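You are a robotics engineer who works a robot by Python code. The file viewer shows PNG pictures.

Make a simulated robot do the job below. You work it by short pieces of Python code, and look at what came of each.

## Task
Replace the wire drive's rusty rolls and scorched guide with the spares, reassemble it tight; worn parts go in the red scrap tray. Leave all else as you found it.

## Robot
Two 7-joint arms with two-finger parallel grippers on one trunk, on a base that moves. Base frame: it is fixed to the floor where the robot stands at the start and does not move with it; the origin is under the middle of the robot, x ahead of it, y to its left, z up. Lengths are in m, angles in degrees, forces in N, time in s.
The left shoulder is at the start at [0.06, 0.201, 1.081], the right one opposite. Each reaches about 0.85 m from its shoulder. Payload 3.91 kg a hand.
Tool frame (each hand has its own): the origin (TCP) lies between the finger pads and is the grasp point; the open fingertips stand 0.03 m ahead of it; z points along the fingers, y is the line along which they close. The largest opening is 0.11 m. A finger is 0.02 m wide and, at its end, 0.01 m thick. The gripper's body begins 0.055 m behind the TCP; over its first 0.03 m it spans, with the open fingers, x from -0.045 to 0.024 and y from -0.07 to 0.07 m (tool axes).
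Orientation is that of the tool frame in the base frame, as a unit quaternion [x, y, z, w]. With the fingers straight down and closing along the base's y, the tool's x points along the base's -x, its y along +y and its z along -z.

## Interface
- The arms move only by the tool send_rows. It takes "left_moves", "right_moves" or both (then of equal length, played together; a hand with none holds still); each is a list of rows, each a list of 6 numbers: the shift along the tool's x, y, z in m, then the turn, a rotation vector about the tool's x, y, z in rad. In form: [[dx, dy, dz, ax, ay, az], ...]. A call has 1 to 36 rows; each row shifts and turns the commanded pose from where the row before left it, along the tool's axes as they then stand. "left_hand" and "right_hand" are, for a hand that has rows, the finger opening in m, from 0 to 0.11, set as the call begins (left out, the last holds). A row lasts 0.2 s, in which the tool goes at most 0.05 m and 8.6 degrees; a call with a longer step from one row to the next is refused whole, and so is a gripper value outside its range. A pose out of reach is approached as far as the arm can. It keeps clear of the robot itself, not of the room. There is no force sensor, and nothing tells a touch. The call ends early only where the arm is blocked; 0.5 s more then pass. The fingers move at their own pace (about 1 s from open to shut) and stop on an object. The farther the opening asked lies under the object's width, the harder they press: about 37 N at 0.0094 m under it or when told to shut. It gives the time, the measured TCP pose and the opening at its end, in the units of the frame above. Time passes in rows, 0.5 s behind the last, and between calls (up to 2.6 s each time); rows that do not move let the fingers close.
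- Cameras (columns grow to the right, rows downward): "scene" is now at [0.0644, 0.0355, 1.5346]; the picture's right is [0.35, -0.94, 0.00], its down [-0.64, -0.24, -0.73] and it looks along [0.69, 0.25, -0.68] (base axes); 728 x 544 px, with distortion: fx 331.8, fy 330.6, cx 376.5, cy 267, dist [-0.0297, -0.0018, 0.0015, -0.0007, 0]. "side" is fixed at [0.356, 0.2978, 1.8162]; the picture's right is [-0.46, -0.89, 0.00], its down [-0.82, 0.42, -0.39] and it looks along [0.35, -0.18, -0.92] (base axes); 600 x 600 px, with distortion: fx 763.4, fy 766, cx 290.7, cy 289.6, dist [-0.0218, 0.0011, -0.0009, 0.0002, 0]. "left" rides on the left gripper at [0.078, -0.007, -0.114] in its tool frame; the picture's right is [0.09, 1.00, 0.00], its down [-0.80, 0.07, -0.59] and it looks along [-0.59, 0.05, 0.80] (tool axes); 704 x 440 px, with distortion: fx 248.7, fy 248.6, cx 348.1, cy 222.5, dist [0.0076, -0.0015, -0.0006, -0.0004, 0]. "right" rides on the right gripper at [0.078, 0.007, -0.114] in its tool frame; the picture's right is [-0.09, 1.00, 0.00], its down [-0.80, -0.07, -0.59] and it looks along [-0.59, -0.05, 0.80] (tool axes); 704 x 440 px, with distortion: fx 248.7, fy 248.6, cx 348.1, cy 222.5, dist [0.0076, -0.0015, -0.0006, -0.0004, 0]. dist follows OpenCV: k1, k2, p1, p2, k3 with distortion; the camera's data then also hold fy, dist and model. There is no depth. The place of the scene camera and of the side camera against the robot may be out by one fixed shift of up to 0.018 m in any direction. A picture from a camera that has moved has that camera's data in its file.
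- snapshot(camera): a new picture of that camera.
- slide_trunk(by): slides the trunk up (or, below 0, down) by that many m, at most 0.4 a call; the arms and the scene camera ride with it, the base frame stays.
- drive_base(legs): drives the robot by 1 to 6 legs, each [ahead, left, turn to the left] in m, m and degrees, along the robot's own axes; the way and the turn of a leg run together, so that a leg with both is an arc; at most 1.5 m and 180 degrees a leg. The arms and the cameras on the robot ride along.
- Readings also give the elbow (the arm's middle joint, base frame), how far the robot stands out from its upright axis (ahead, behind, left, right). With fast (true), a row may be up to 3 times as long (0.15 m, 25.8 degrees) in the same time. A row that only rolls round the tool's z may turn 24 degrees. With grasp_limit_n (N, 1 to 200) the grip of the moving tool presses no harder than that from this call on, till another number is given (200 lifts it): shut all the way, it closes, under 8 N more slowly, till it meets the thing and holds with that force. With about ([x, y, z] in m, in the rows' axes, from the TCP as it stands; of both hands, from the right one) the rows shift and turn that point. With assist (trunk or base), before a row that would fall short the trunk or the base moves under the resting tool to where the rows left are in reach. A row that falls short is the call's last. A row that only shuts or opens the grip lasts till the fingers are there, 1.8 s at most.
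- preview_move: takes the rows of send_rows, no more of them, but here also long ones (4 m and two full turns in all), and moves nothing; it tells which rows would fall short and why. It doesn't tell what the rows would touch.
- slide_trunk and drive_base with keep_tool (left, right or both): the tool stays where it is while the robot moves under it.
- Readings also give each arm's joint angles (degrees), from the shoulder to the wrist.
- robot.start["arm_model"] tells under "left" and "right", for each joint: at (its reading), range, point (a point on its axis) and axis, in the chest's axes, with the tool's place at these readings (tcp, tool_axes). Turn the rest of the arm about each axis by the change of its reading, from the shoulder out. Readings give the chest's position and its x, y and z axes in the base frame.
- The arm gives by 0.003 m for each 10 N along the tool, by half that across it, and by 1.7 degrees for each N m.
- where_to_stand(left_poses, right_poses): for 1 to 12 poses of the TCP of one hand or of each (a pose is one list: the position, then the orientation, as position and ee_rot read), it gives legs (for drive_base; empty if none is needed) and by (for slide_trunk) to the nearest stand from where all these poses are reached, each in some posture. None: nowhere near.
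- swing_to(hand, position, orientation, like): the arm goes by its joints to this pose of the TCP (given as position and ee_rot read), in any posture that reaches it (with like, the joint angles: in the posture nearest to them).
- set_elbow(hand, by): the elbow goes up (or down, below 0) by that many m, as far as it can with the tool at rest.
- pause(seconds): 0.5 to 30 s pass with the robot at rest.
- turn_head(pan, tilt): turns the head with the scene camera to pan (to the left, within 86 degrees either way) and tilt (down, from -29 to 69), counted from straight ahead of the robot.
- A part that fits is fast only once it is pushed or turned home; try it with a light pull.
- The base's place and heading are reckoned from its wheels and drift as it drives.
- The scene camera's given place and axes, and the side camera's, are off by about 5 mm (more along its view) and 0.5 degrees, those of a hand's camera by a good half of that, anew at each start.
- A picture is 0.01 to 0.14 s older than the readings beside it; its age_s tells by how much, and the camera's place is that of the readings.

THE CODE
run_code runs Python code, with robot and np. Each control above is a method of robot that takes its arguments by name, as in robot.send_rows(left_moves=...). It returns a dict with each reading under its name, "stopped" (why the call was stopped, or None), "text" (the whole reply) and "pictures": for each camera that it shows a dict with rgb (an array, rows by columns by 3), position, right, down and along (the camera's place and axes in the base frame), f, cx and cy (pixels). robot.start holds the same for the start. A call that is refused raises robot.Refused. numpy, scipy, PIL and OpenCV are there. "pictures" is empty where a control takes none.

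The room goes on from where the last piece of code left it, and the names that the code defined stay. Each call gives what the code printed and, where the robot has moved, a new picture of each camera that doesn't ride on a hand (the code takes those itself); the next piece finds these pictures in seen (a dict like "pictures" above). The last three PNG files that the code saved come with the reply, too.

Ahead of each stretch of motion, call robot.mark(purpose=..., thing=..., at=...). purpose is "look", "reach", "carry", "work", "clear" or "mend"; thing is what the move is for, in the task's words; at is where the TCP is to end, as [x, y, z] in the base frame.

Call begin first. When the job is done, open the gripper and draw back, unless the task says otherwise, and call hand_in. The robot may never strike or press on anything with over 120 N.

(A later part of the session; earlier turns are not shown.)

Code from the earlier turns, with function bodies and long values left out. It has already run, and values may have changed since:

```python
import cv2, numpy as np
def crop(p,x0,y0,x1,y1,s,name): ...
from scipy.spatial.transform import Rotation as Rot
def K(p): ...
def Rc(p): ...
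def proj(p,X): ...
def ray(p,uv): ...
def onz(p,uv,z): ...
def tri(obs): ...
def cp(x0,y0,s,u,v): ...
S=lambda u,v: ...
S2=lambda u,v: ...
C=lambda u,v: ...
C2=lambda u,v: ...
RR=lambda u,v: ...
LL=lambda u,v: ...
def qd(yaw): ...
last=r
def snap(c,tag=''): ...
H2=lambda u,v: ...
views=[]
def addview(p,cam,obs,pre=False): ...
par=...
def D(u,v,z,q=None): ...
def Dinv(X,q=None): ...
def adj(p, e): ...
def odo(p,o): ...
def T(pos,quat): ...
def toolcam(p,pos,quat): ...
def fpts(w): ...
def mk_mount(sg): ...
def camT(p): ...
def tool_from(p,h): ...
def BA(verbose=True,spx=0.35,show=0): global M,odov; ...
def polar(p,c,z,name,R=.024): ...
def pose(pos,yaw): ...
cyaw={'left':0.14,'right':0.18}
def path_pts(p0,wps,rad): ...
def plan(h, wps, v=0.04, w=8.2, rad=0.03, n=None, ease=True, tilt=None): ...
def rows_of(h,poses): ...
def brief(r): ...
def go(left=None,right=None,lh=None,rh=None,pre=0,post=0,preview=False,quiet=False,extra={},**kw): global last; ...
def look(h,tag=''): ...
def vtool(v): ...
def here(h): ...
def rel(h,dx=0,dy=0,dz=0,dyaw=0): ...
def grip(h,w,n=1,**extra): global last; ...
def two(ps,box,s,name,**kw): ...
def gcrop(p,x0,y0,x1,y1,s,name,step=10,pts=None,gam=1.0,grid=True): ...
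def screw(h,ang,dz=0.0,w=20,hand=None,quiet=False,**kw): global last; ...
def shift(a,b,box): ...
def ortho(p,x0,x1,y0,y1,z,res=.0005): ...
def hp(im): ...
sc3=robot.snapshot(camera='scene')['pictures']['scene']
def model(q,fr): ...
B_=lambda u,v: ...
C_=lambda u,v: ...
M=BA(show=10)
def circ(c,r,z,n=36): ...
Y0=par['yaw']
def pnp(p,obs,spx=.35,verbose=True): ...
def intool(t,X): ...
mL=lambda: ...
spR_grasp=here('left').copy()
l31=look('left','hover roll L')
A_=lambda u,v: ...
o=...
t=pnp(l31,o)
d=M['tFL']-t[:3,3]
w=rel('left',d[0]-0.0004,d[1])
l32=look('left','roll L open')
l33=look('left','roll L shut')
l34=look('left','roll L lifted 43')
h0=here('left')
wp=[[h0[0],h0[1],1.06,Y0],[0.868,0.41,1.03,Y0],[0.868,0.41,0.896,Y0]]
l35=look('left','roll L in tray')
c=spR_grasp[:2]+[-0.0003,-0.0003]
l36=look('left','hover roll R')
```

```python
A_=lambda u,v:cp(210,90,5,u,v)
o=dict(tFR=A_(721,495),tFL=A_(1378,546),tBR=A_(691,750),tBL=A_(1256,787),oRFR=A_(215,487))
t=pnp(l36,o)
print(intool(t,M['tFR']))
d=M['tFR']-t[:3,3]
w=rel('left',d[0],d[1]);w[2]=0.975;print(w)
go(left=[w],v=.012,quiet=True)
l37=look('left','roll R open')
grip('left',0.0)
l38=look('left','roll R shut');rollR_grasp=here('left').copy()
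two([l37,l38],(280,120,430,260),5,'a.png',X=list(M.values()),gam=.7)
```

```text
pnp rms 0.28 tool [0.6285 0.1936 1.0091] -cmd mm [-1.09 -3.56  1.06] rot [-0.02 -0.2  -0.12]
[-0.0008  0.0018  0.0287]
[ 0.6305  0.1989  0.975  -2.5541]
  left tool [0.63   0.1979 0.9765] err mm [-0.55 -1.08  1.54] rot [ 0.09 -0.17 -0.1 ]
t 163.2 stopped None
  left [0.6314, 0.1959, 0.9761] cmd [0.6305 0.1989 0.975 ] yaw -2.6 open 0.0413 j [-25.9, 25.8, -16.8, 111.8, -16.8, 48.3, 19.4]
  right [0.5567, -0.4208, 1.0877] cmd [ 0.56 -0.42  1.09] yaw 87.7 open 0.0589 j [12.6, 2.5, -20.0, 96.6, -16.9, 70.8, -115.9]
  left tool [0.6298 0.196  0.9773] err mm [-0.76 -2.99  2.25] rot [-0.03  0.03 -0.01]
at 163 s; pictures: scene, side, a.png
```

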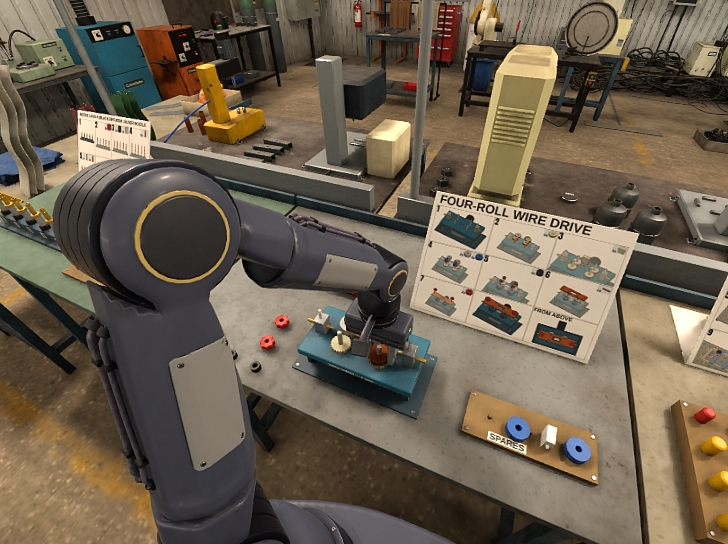

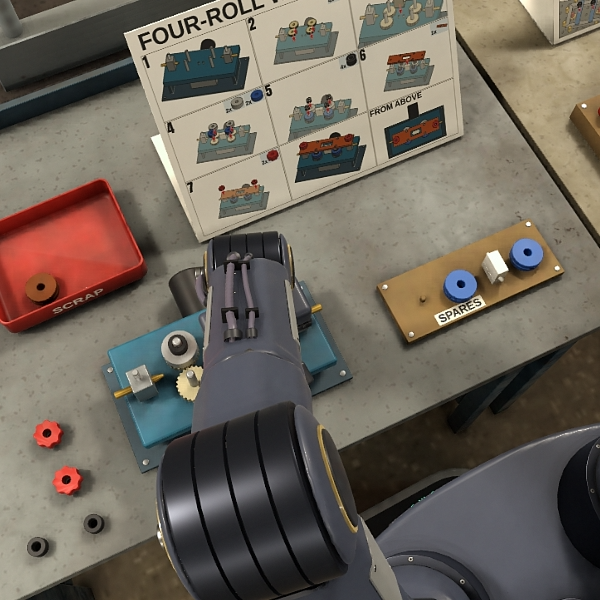

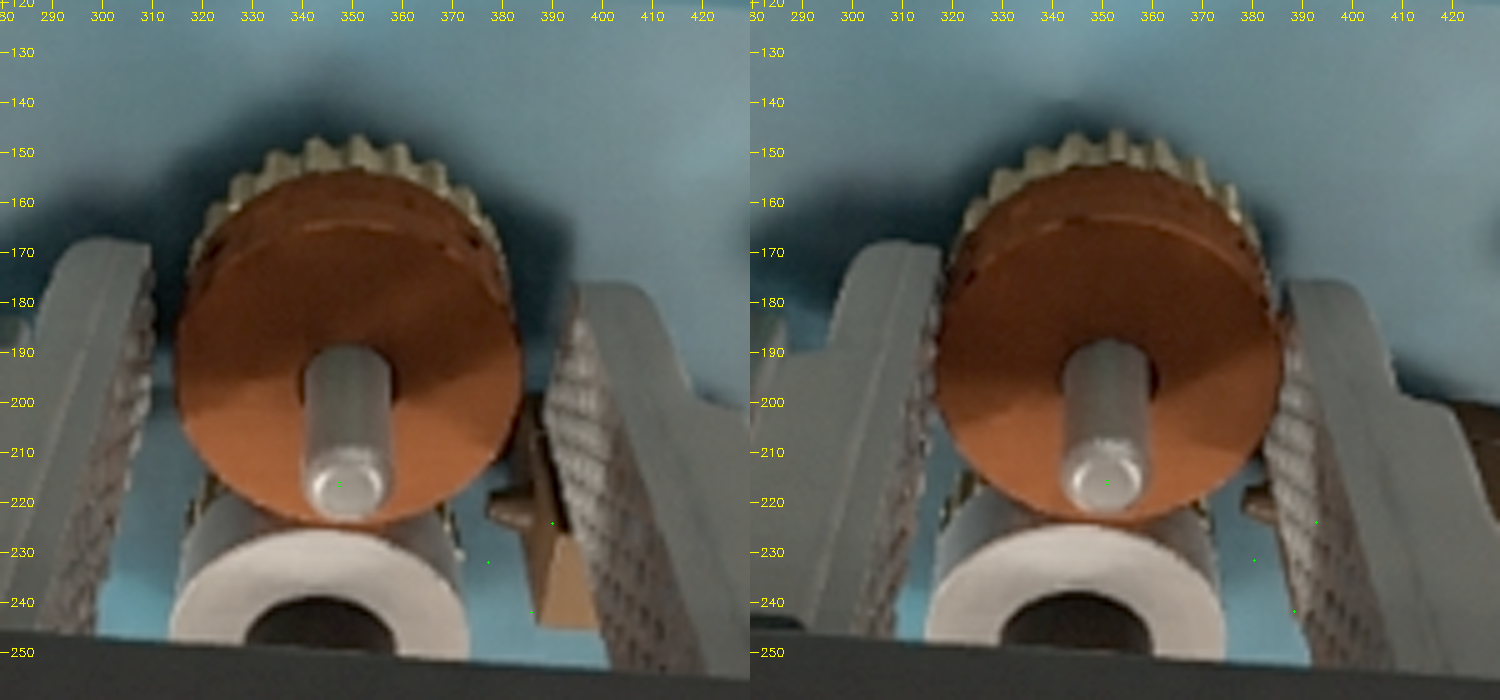

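```python
robot.mark(purpose="carry",thing="right rusty roll, to the red scrap tray",at=[0.868,0.322,0.896])
go(left=[rel('left',dy=-0.0008,dz=0.043)],v=.009,quiet=True)
l39=look('left','roll R lifted 43')
h0=here('left')
two([l38,l39],(280,110,430,260),5,'b.png',X=list(M.values()),gam=.7)
if last['left_opening']>0.038 and abs(l39['tool'][2,3]-h0[2])<0.003:
    go(left=[[h0[0],h0[1],1.06,Y0],[0.868,0.322,1.04,Y0],[0.868,0.322,0.896,Y0]],rad=[.02,.06])
    robot.mark(purpose="clear",thing="right rusty roll, in the scrap tray",at=[0.868,0.322,0.96])
    grip('left',0.051)
    c=D(0,0,0)[:2]+[0,0.002]
    robot.mark(purpose="reach",thing="scorched guide",at=[c[0],c[1],0.975])
    go(left=[[0.868,0.322,0.96,Y0]],quiet=True,ease=False)
    go(left=[[0.85,0.315,1.04,Y0+15],[c[0],c[1],1.06,Y0+85],[c[0],c[1],1.012,Y0+90]],rad=[.05,.025],lh=0.032)
    l40=look('left','hover guide')
    gcrop(l40,220,0,490,270,5,'a.png',pts=proj(l40['pc'],list(M.values())),gam=.8)
```

```text
left tool [0.6306 0.1972 1.0192] err mm [ 0.02 -0.92  1.21] rot [-0.03 -0.01 -0.1 ]
t 167.9 stopped None
  left [0.8685, 0.3187, 0.8979] cmd [0.868 0.322 0.896] yaw -2.6 open 0.0413 j [0.1, 62.5, -15.9, 49.2, -6.3, 66.5, -7.7]
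  right [0.5567, -0.4204, 1.0879] cmd [ 0.56 -0.42  1.09] yaw 87.7 open 0.0589 j [12.6, 2.4, -20.0, 96.7, -17.0, 70.7, -116.0]
t 168.8 stopped None
  left [0.8708, 0.3198, 0.8984] cmd [0.868 0.322 0.896] yaw -2.6 open 0.0513 j [0.1, 62.7, -15.9, 48.8, -6.3, 66.8, -7.7]
  right [0.5566, -0.4204, 1.0879] cmd [ 0.56 -0.42  1.09] yaw 87.7 open 0.0589 j [12.6, 2.4, -20.0, 96.7, -16.9, 70.7, -116.0]
t 172.9 stopped None
  left [0.6538, 0.2383, 1.0132] cmd [0.6528 0.2393 1.012 ] yaw 87.4 open 0.0324 j [-39.1, 26.2, -40.4, 105.3, -4.2, 54.7, 91.4]
  right [0.5566, -0.4207, 1.0878] cmd [ 0.56 -0.42  1.09] yaw 87.7 open 0.0589 j [12.6, 2.5, -20.0, 96.5, -16.9, 70.8, -115.9]
  left tool [0.6529 0.2371 1.0134] err mm [ 0.11 -2.19  1.42] rot [-0.06 -0.05 -0.03]
at 173 s; pictures: scene, side, b.png, a.png
```

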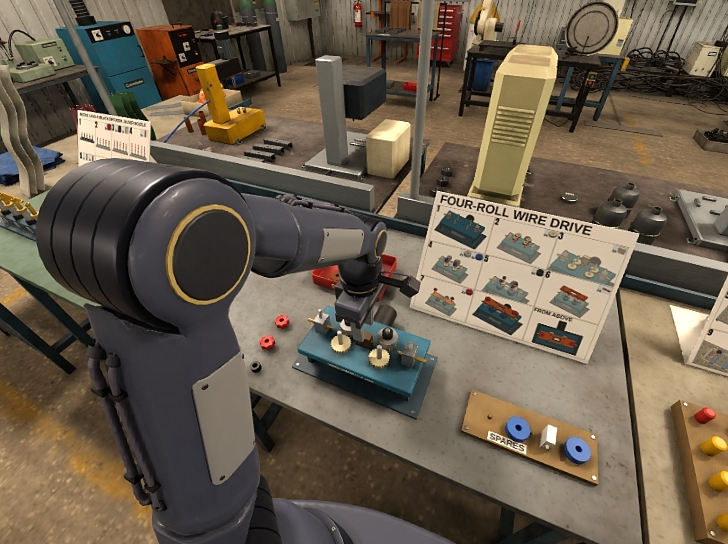

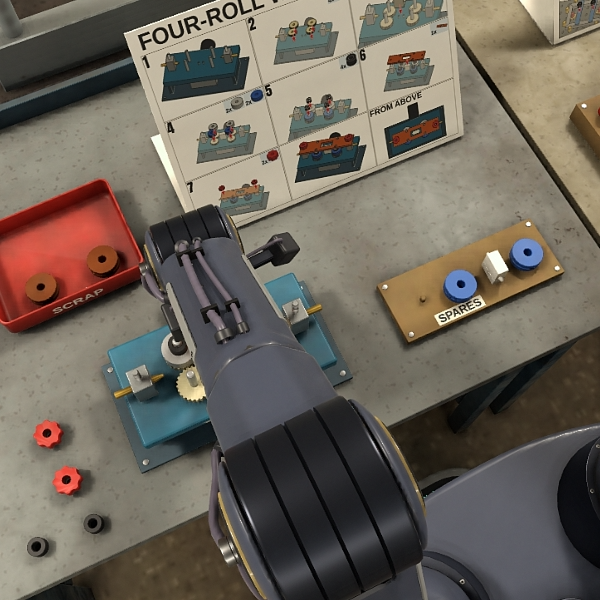

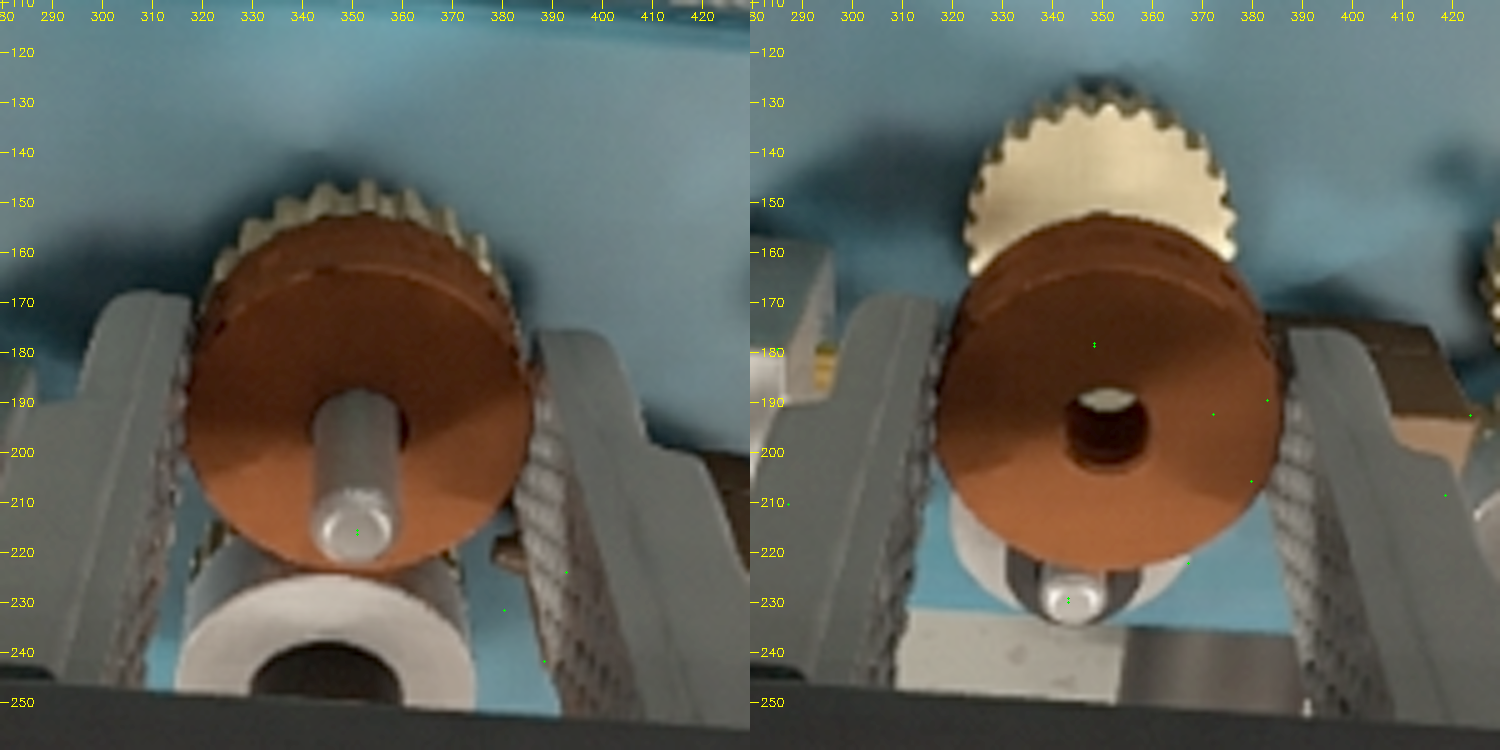

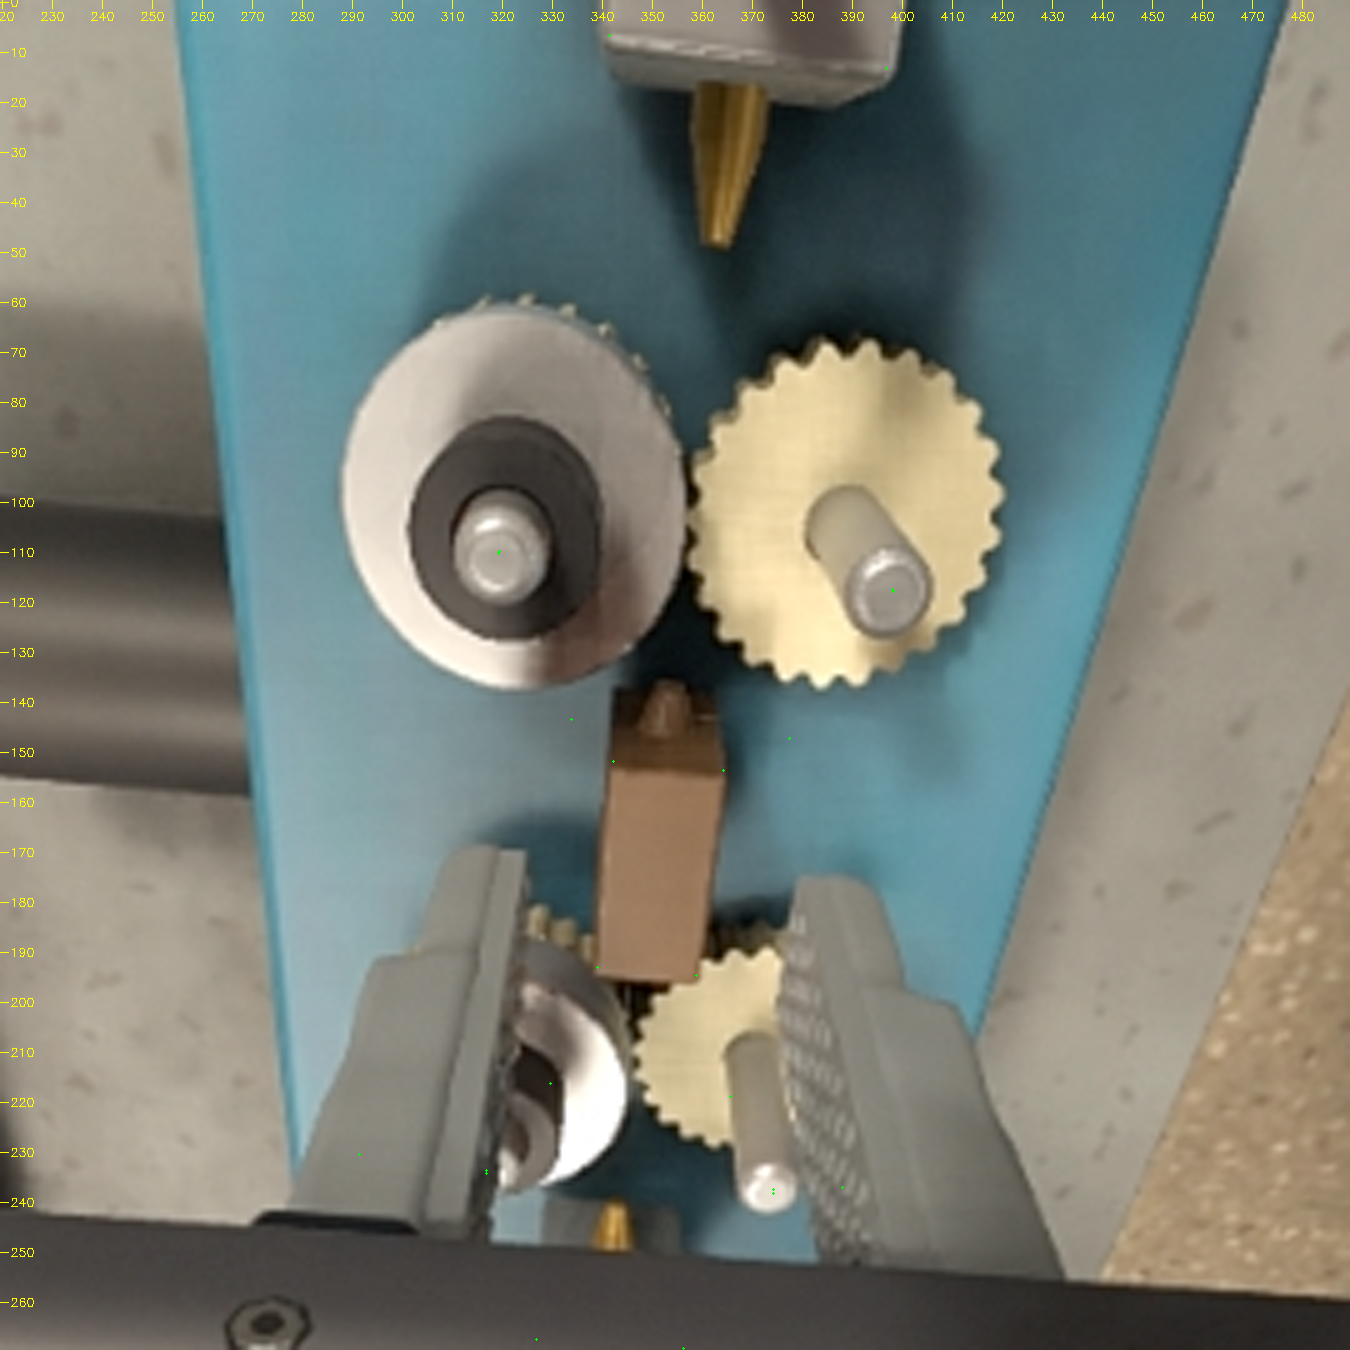

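```python
A_=lambda u,v:cp(220,0,5,u,v)
o=dict(tBR=A_(497,558),tFR=A_(889,594),tFL=A_(770,1192),gBR=A_(611,767),gFR=A_(725,777),gBL=A_(594,975),gFL=A_(698,984))
addview(l40,'left',o)
t=pnp(l40,o)
print(intool(t,D(0,0,par['gz'])))
d=D(0,0,0)-t[:3,3];rv=(Rot.from_matrix(t[:3,:3]@qd(par['yaw']+90).as_matrix().T)).as_rotvec(degrees=True);print(rv)
w=rel('left',d[0],d[1],0,-rv[2]);w[2]=0.9745;print(w)
go(left=[w],v=.012,quiet=True)
l41=look('left','guide open')
grip('left',0.0)
l42=look('left','guide shut');guide_grasp=here('left').copy()
two([l41,l42],(280,90,430,260),5,'a.png',X=list(M.values()),gam=.7)
```

```text
pnp rms 0.41 tool [0.6527 0.2366 1.0128] -cmd mm [-0.05 -2.72  0.82] rot [-0.13 -0.04 -0.05]
[-0.0008  0.      0.0472]
[-0.1259 -0.042  -0.0507]
[ 0.6529  0.24    0.9745 87.4966]
  left tool [0.6528 0.2376 0.9766] err mm [-0.07 -2.43  2.13] rot [-0.12 -0.13 -0.09]
t 175.1 stopped None
  left [0.6531, 0.2391, 0.9754] cmd [0.6529 0.24   0.9745] yaw 87.5 open 0.0154 j [-35.7, 30.2, -38.9, 107.8, -2.2, 48.1, 89.5]
  right [0.5567, -0.4207, 1.0877] cmd [ 0.56 -0.42  1.09] yaw 87.7 open 0.0589 j [12.6, 2.5, -20.0, 96.5, -16.9, 70.8, -115.9]
  left tool [0.6534 0.2386 0.9757] err mm [ 0.51 -1.4   1.22] rot [-0.06 -0.08 -0.07]
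at 175 s; pictures: scene, side, a.png
```

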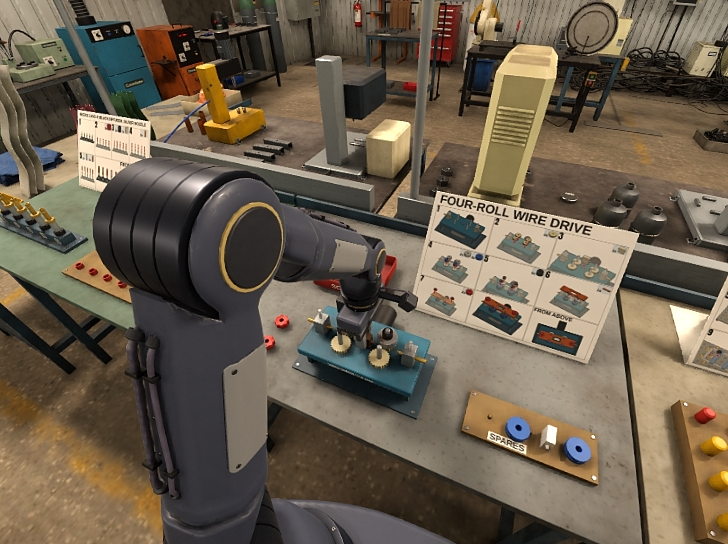

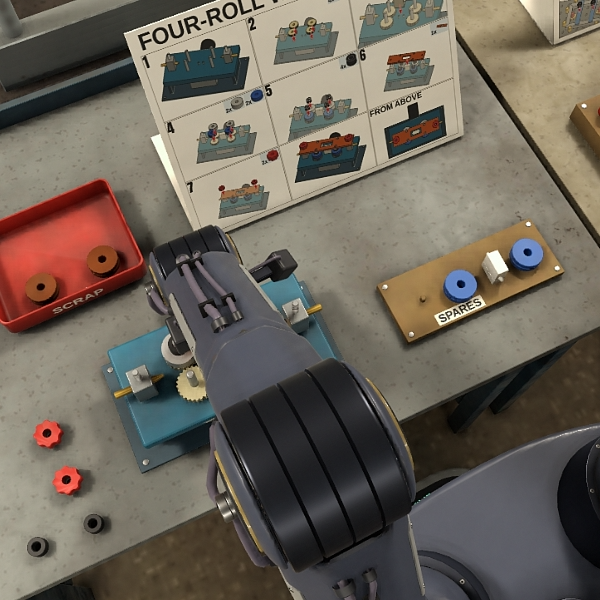

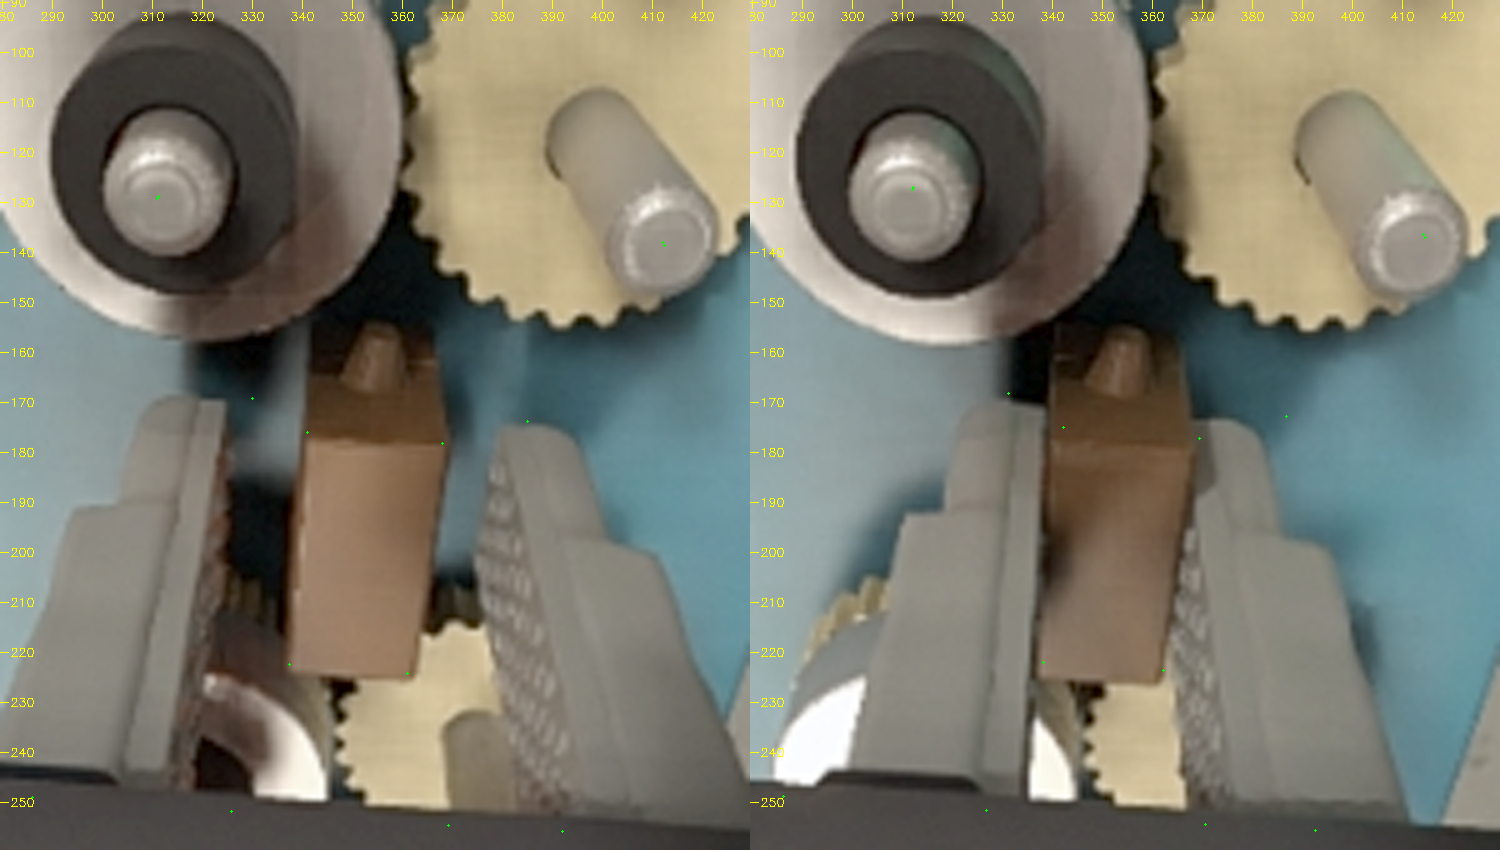

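```python
robot.mark(purpose="carry",thing="scorched guide, out of the deck and to the red scrap tray",at=[0.868,0.365,0.91])
go(left=[rel('left',dz=0.007)],v=.003)
l43=look('left','guide lift 7')
two([l42,l43],(280,90,430,260),5,'a.png',X=list(M.values()),gam=.7)
crop(robot.snapshot(camera='scene')['pictures']['scene'],325,295,405,365,14,'b.png')
```

```text
t 176.5 stopped None
  left [0.6544, 0.2382, 0.983] cmd [0.6529 0.24   0.9815] yaw 87.5 open 0.0154 j [-36.4, 29.4, -39.2, 107.4, -2.6, 49.3, 89.9]
  right [0.5567, -0.4207, 1.0877] cmd [ 0.56 -0.42  1.09] yaw 87.7 open 0.0589 j [12.6, 2.5, -20.0, 96.5, -16.9, 70.8, -115.9]
  left tool [0.6536 0.2383 0.9819] err mm [ 0.72 -1.71  0.42] rot [-0.06  0.03 -0.09]
at 177 s; pictures: scene, side, a.png, b.png
```

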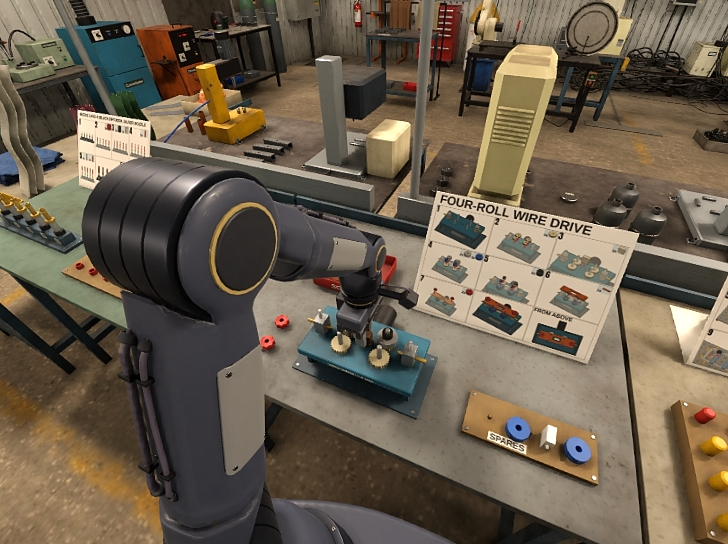

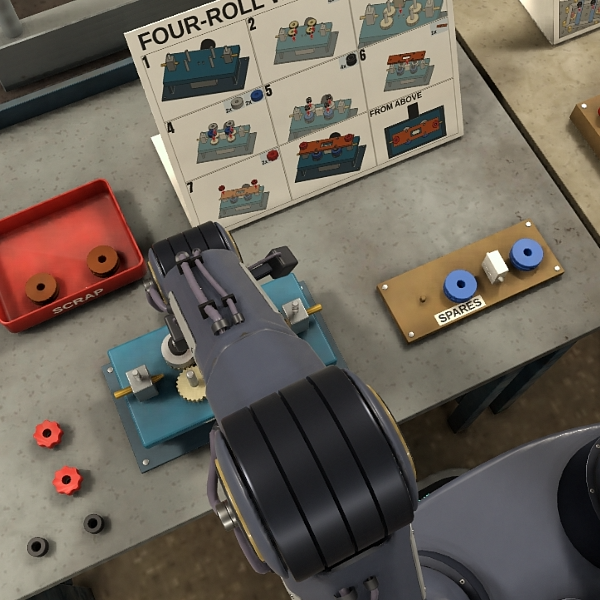

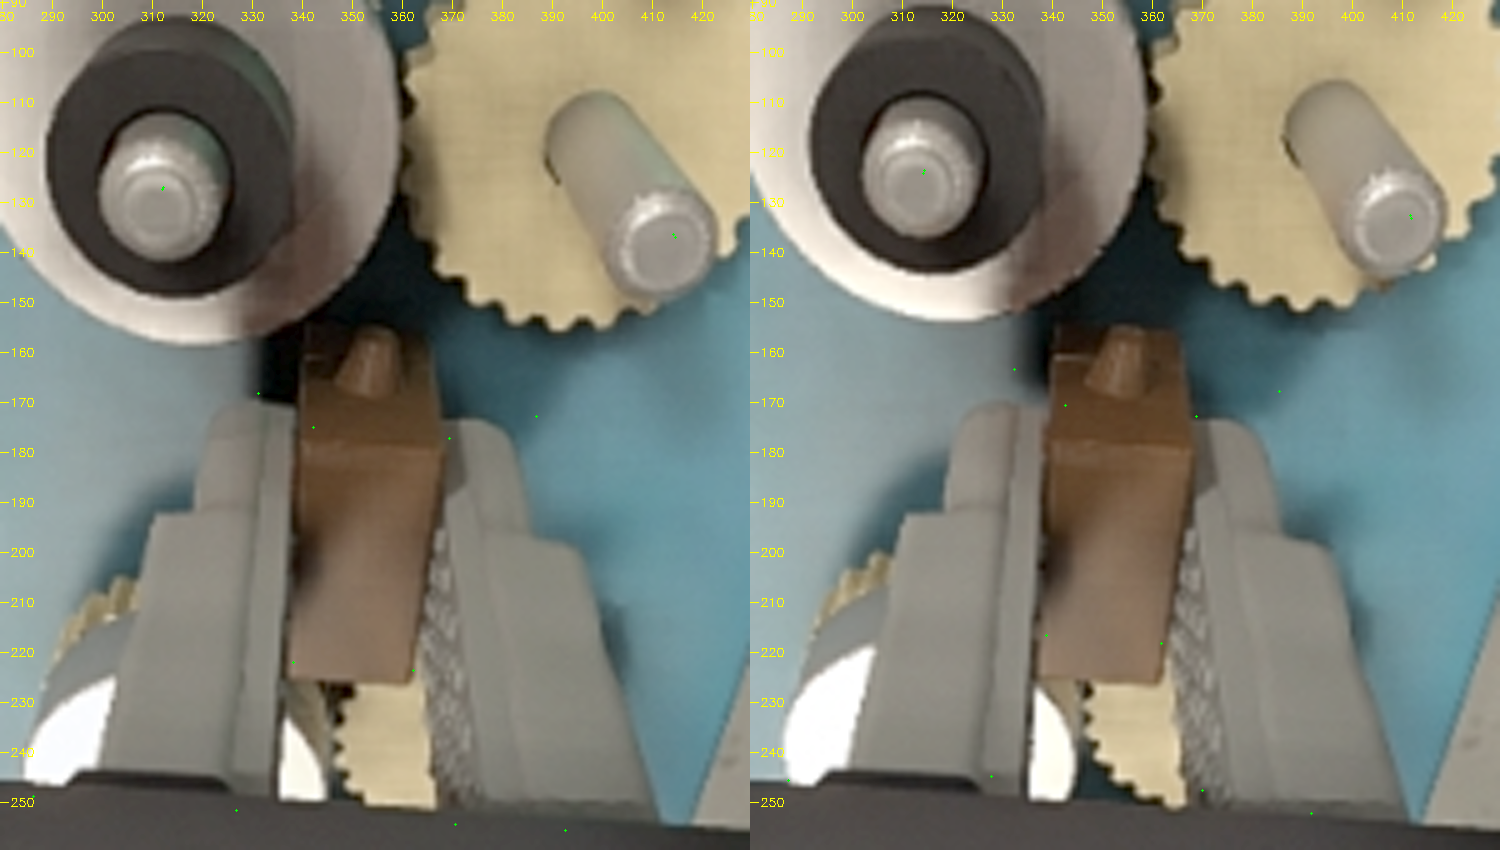

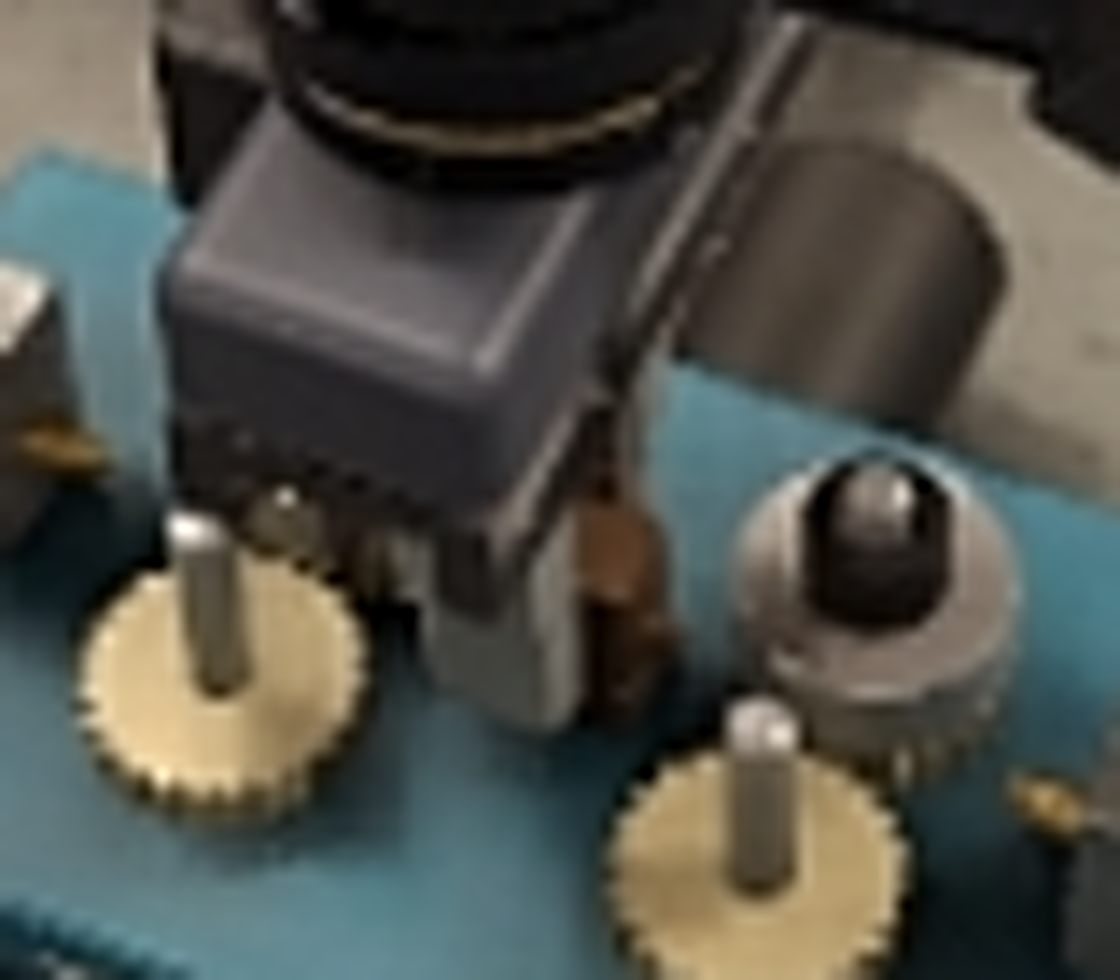

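```python
go(left=[rel('left',dz=0.013)],v=.007,quiet=True)
l44=look('left','guide lift 20')
h0=here('left')
go(left=[[h0[0],h0[1],1.065,h0[3]],[0.868,0.365,1.045,h0[3]],[0.868,0.365,0.95,h0[3]]],rad=[.02,.05])
l45=look('left','guide over tray')
two([l44,l45],(280,90,430,260),5,'a.png',gam=.7)
sc4=robot.snapshot(camera='scene')['pictures']['scene'];sd4=robot.snapshot(camera='side')['pictures']['side']
gcrop(sc4,300,225,410,375,8,'b.png',gam=.7)
gcrop(sd4,150,300,290,410,8,'c.png',gam=.7)
```

```text
left tool [0.6531 0.2385 0.9967] err mm [ 0.28 -1.56  2.15] rot [-0.03 -0.05 -0.09]
t 180.6 stopped None
  left [0.8684, 0.3648, 0.953] cmd [0.868 0.365 0.95 ] yaw 87.5 open 0.0154 j [-2.8, 60.6, -32.4, 44.3, 8.7, 74.5, 72.0]
  right [0.5567, -0.4204, 1.0879] cmd [ 0.56 -0.42  1.09] yaw 87.7 open 0.0589 j [12.6, 2.4, -20.0, 96.7, -17.0, 70.8, -116.0]
  left tool [0.868  0.3631 0.9526] err mm [-0.03 -1.9   2.61] rot [-0.07  0.03 -0.17]
at 181 s; pictures: scene, side, a.png, b.png, c.png
```

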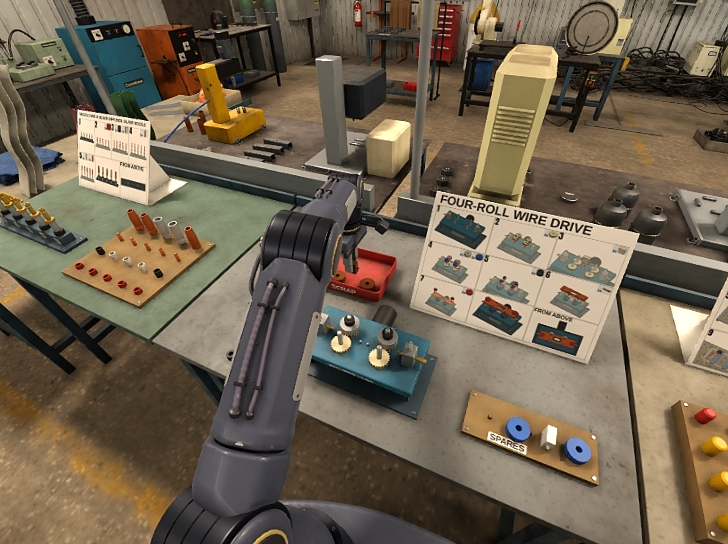

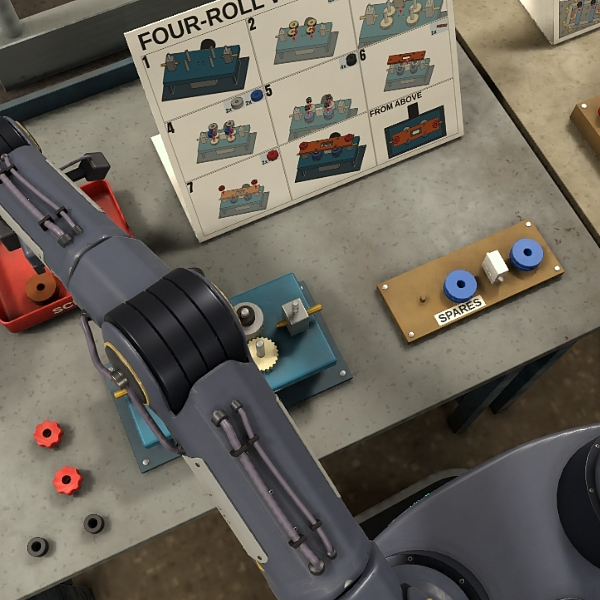

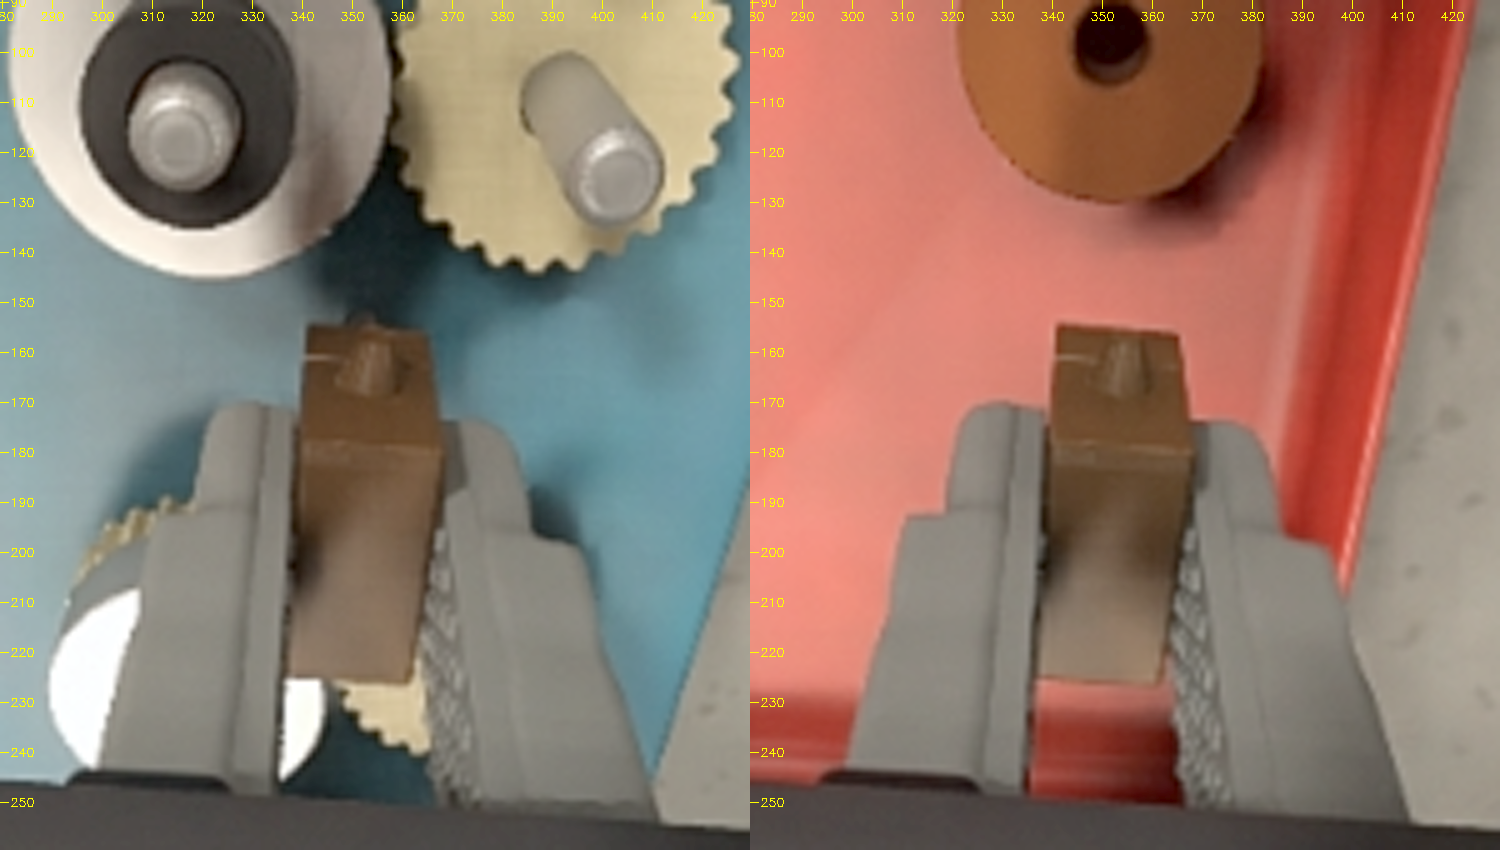

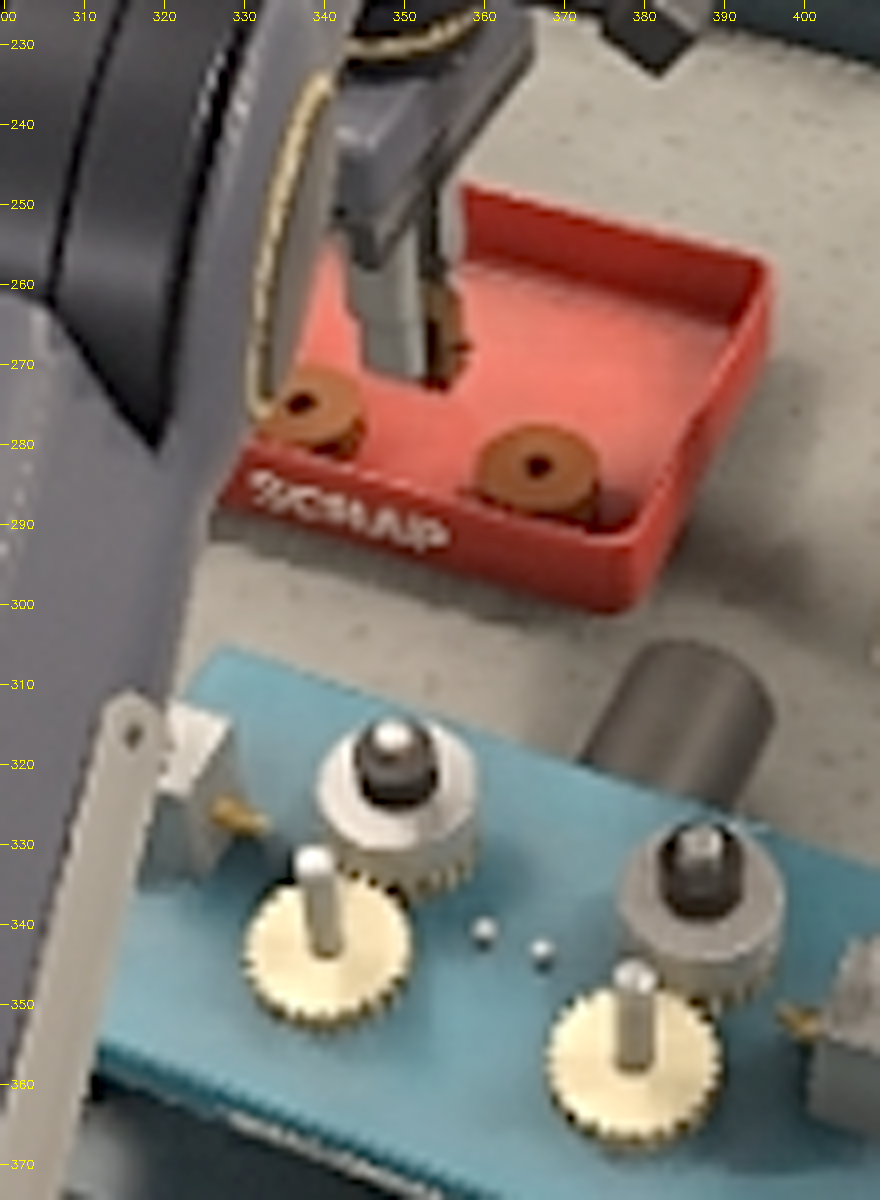

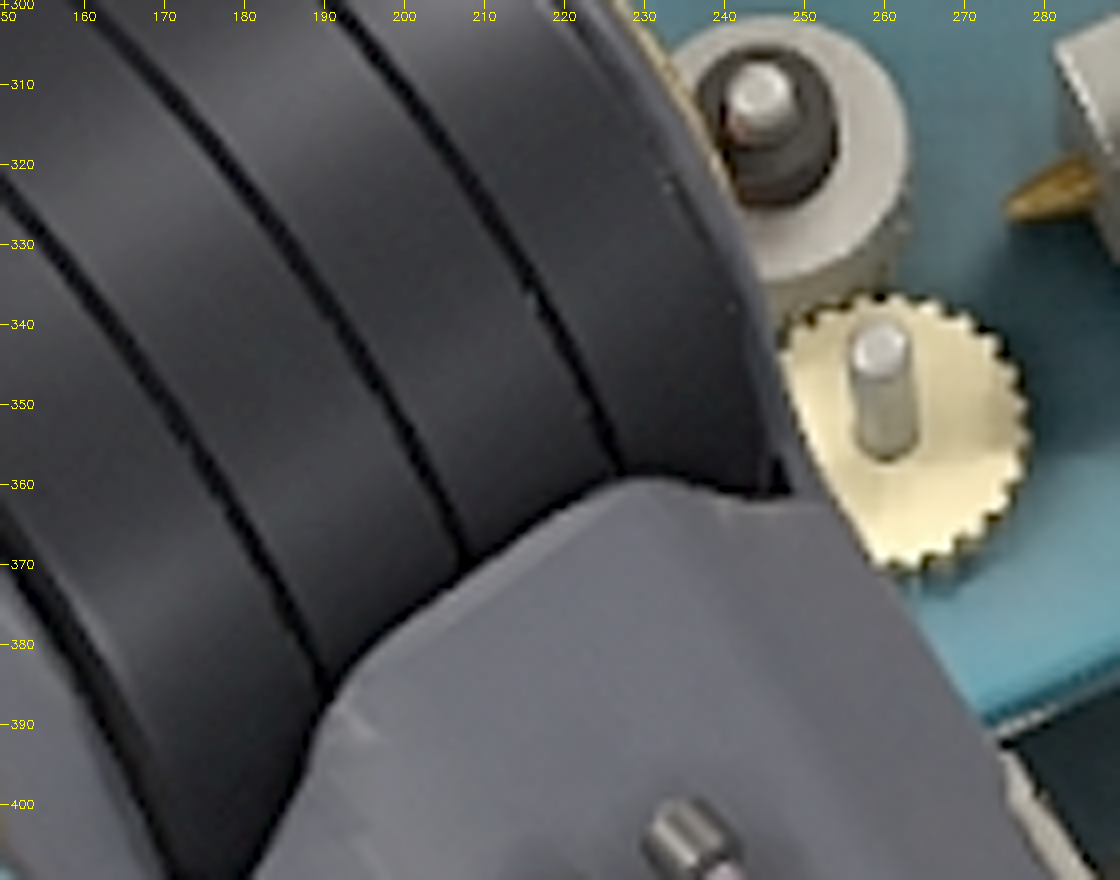

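```python
go(left=[[0.868,0.366,0.9035,cyaw['left']]],v=.018)
robot.mark(purpose="clear",thing="scorched guide, in the scrap tray",at=[0.868,0.366,0.97])
grip('left',0.032)
l46=look('left','guide in tray')
B_=lambda u,v:cp(270,0,5,u,v)
sg={}
for k,a,b in(('BL',S2(762,318),B_(239,481)),('BR',S2(826,300),B_(235,402)),('FR',S2(892,420),B_(378,397)),('FL',S2(828,447),B_(381,474))):
    sg[k],e=tri([(views[0]['pc'],a),(views[8]['pc'],b)]);print(k,sg[k],e)
cg=np.mean(list(sg.values()),0);ax=(sg['BL']+sg['BR']-sg['FL']-sg['FR'])/2;print(cg,np.degrees(np.arctan2(ax[1],ax[0])),np.linalg.norm(ax))
two([l45,l46],(280,90,430,260),5,'a.png',gam=.7)
gcrop(sc3,480,400,610,480,10,'b.png',pts=proj(views[11]['pc'],list(sg.values())+[M['rollA'],M['rollB']]))
```

```text
t 181.8 stopped None
  left [0.8682, 0.3647, 0.9045] cmd [0.868  0.366  0.9035] yaw 87.5 open 0.0154 j [-1.1, 64.2, -31.6, 45.8, 9.3, 69.2, 71.6]
  right [0.5567, -0.4204, 1.0879] cmd [ 0.56 -0.42  1.09] yaw 87.7 open 0.0589 j [12.6, 2.4, -20.0, 96.7, -17.0, 70.8, -116.0]
t 182.6 stopped None
  left [0.8688, 0.3647, 0.9053] cmd [0.868  0.366  0.9035] yaw 87.5 open 0.0323 j [-1.1, 64.1, -31.7, 45.8, 9.3, 69.3, 71.6]
  right [0.5567, -0.4204, 1.0879] cmd [ 0.56 -0.42  1.09] yaw 87.7 open 0.0589 j [12.6, 2.4, -20.0, 96.6, -17.0, 70.8, -116.0]
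  left tool [0.868  0.3636 0.9061] err mm [-0.02 -2.36  2.63] rot [-0.05  0.08 -0.17]
BL [ 0.6283 -0.1337  0.9048] [[0.1, 0.1], [-0.1, 0.1]]
BR [ 0.626  -0.1492  0.9035] [[0.0, 0.0], [-0.1, 0.0]]
FR [ 0.5947 -0.1459  0.9042] [[0.3, 0.2], [-0.3, 0.2]]
FL [ 0.5961 -0.1305  0.903 ] [[0.2, 0.2], [-0.3, 0.2]]
[ 0.6113 -0.1398  0.9039] -5.924453042711599 0.03198123121958954
at 183 s; pictures: scene, side, a.png, b.png
```

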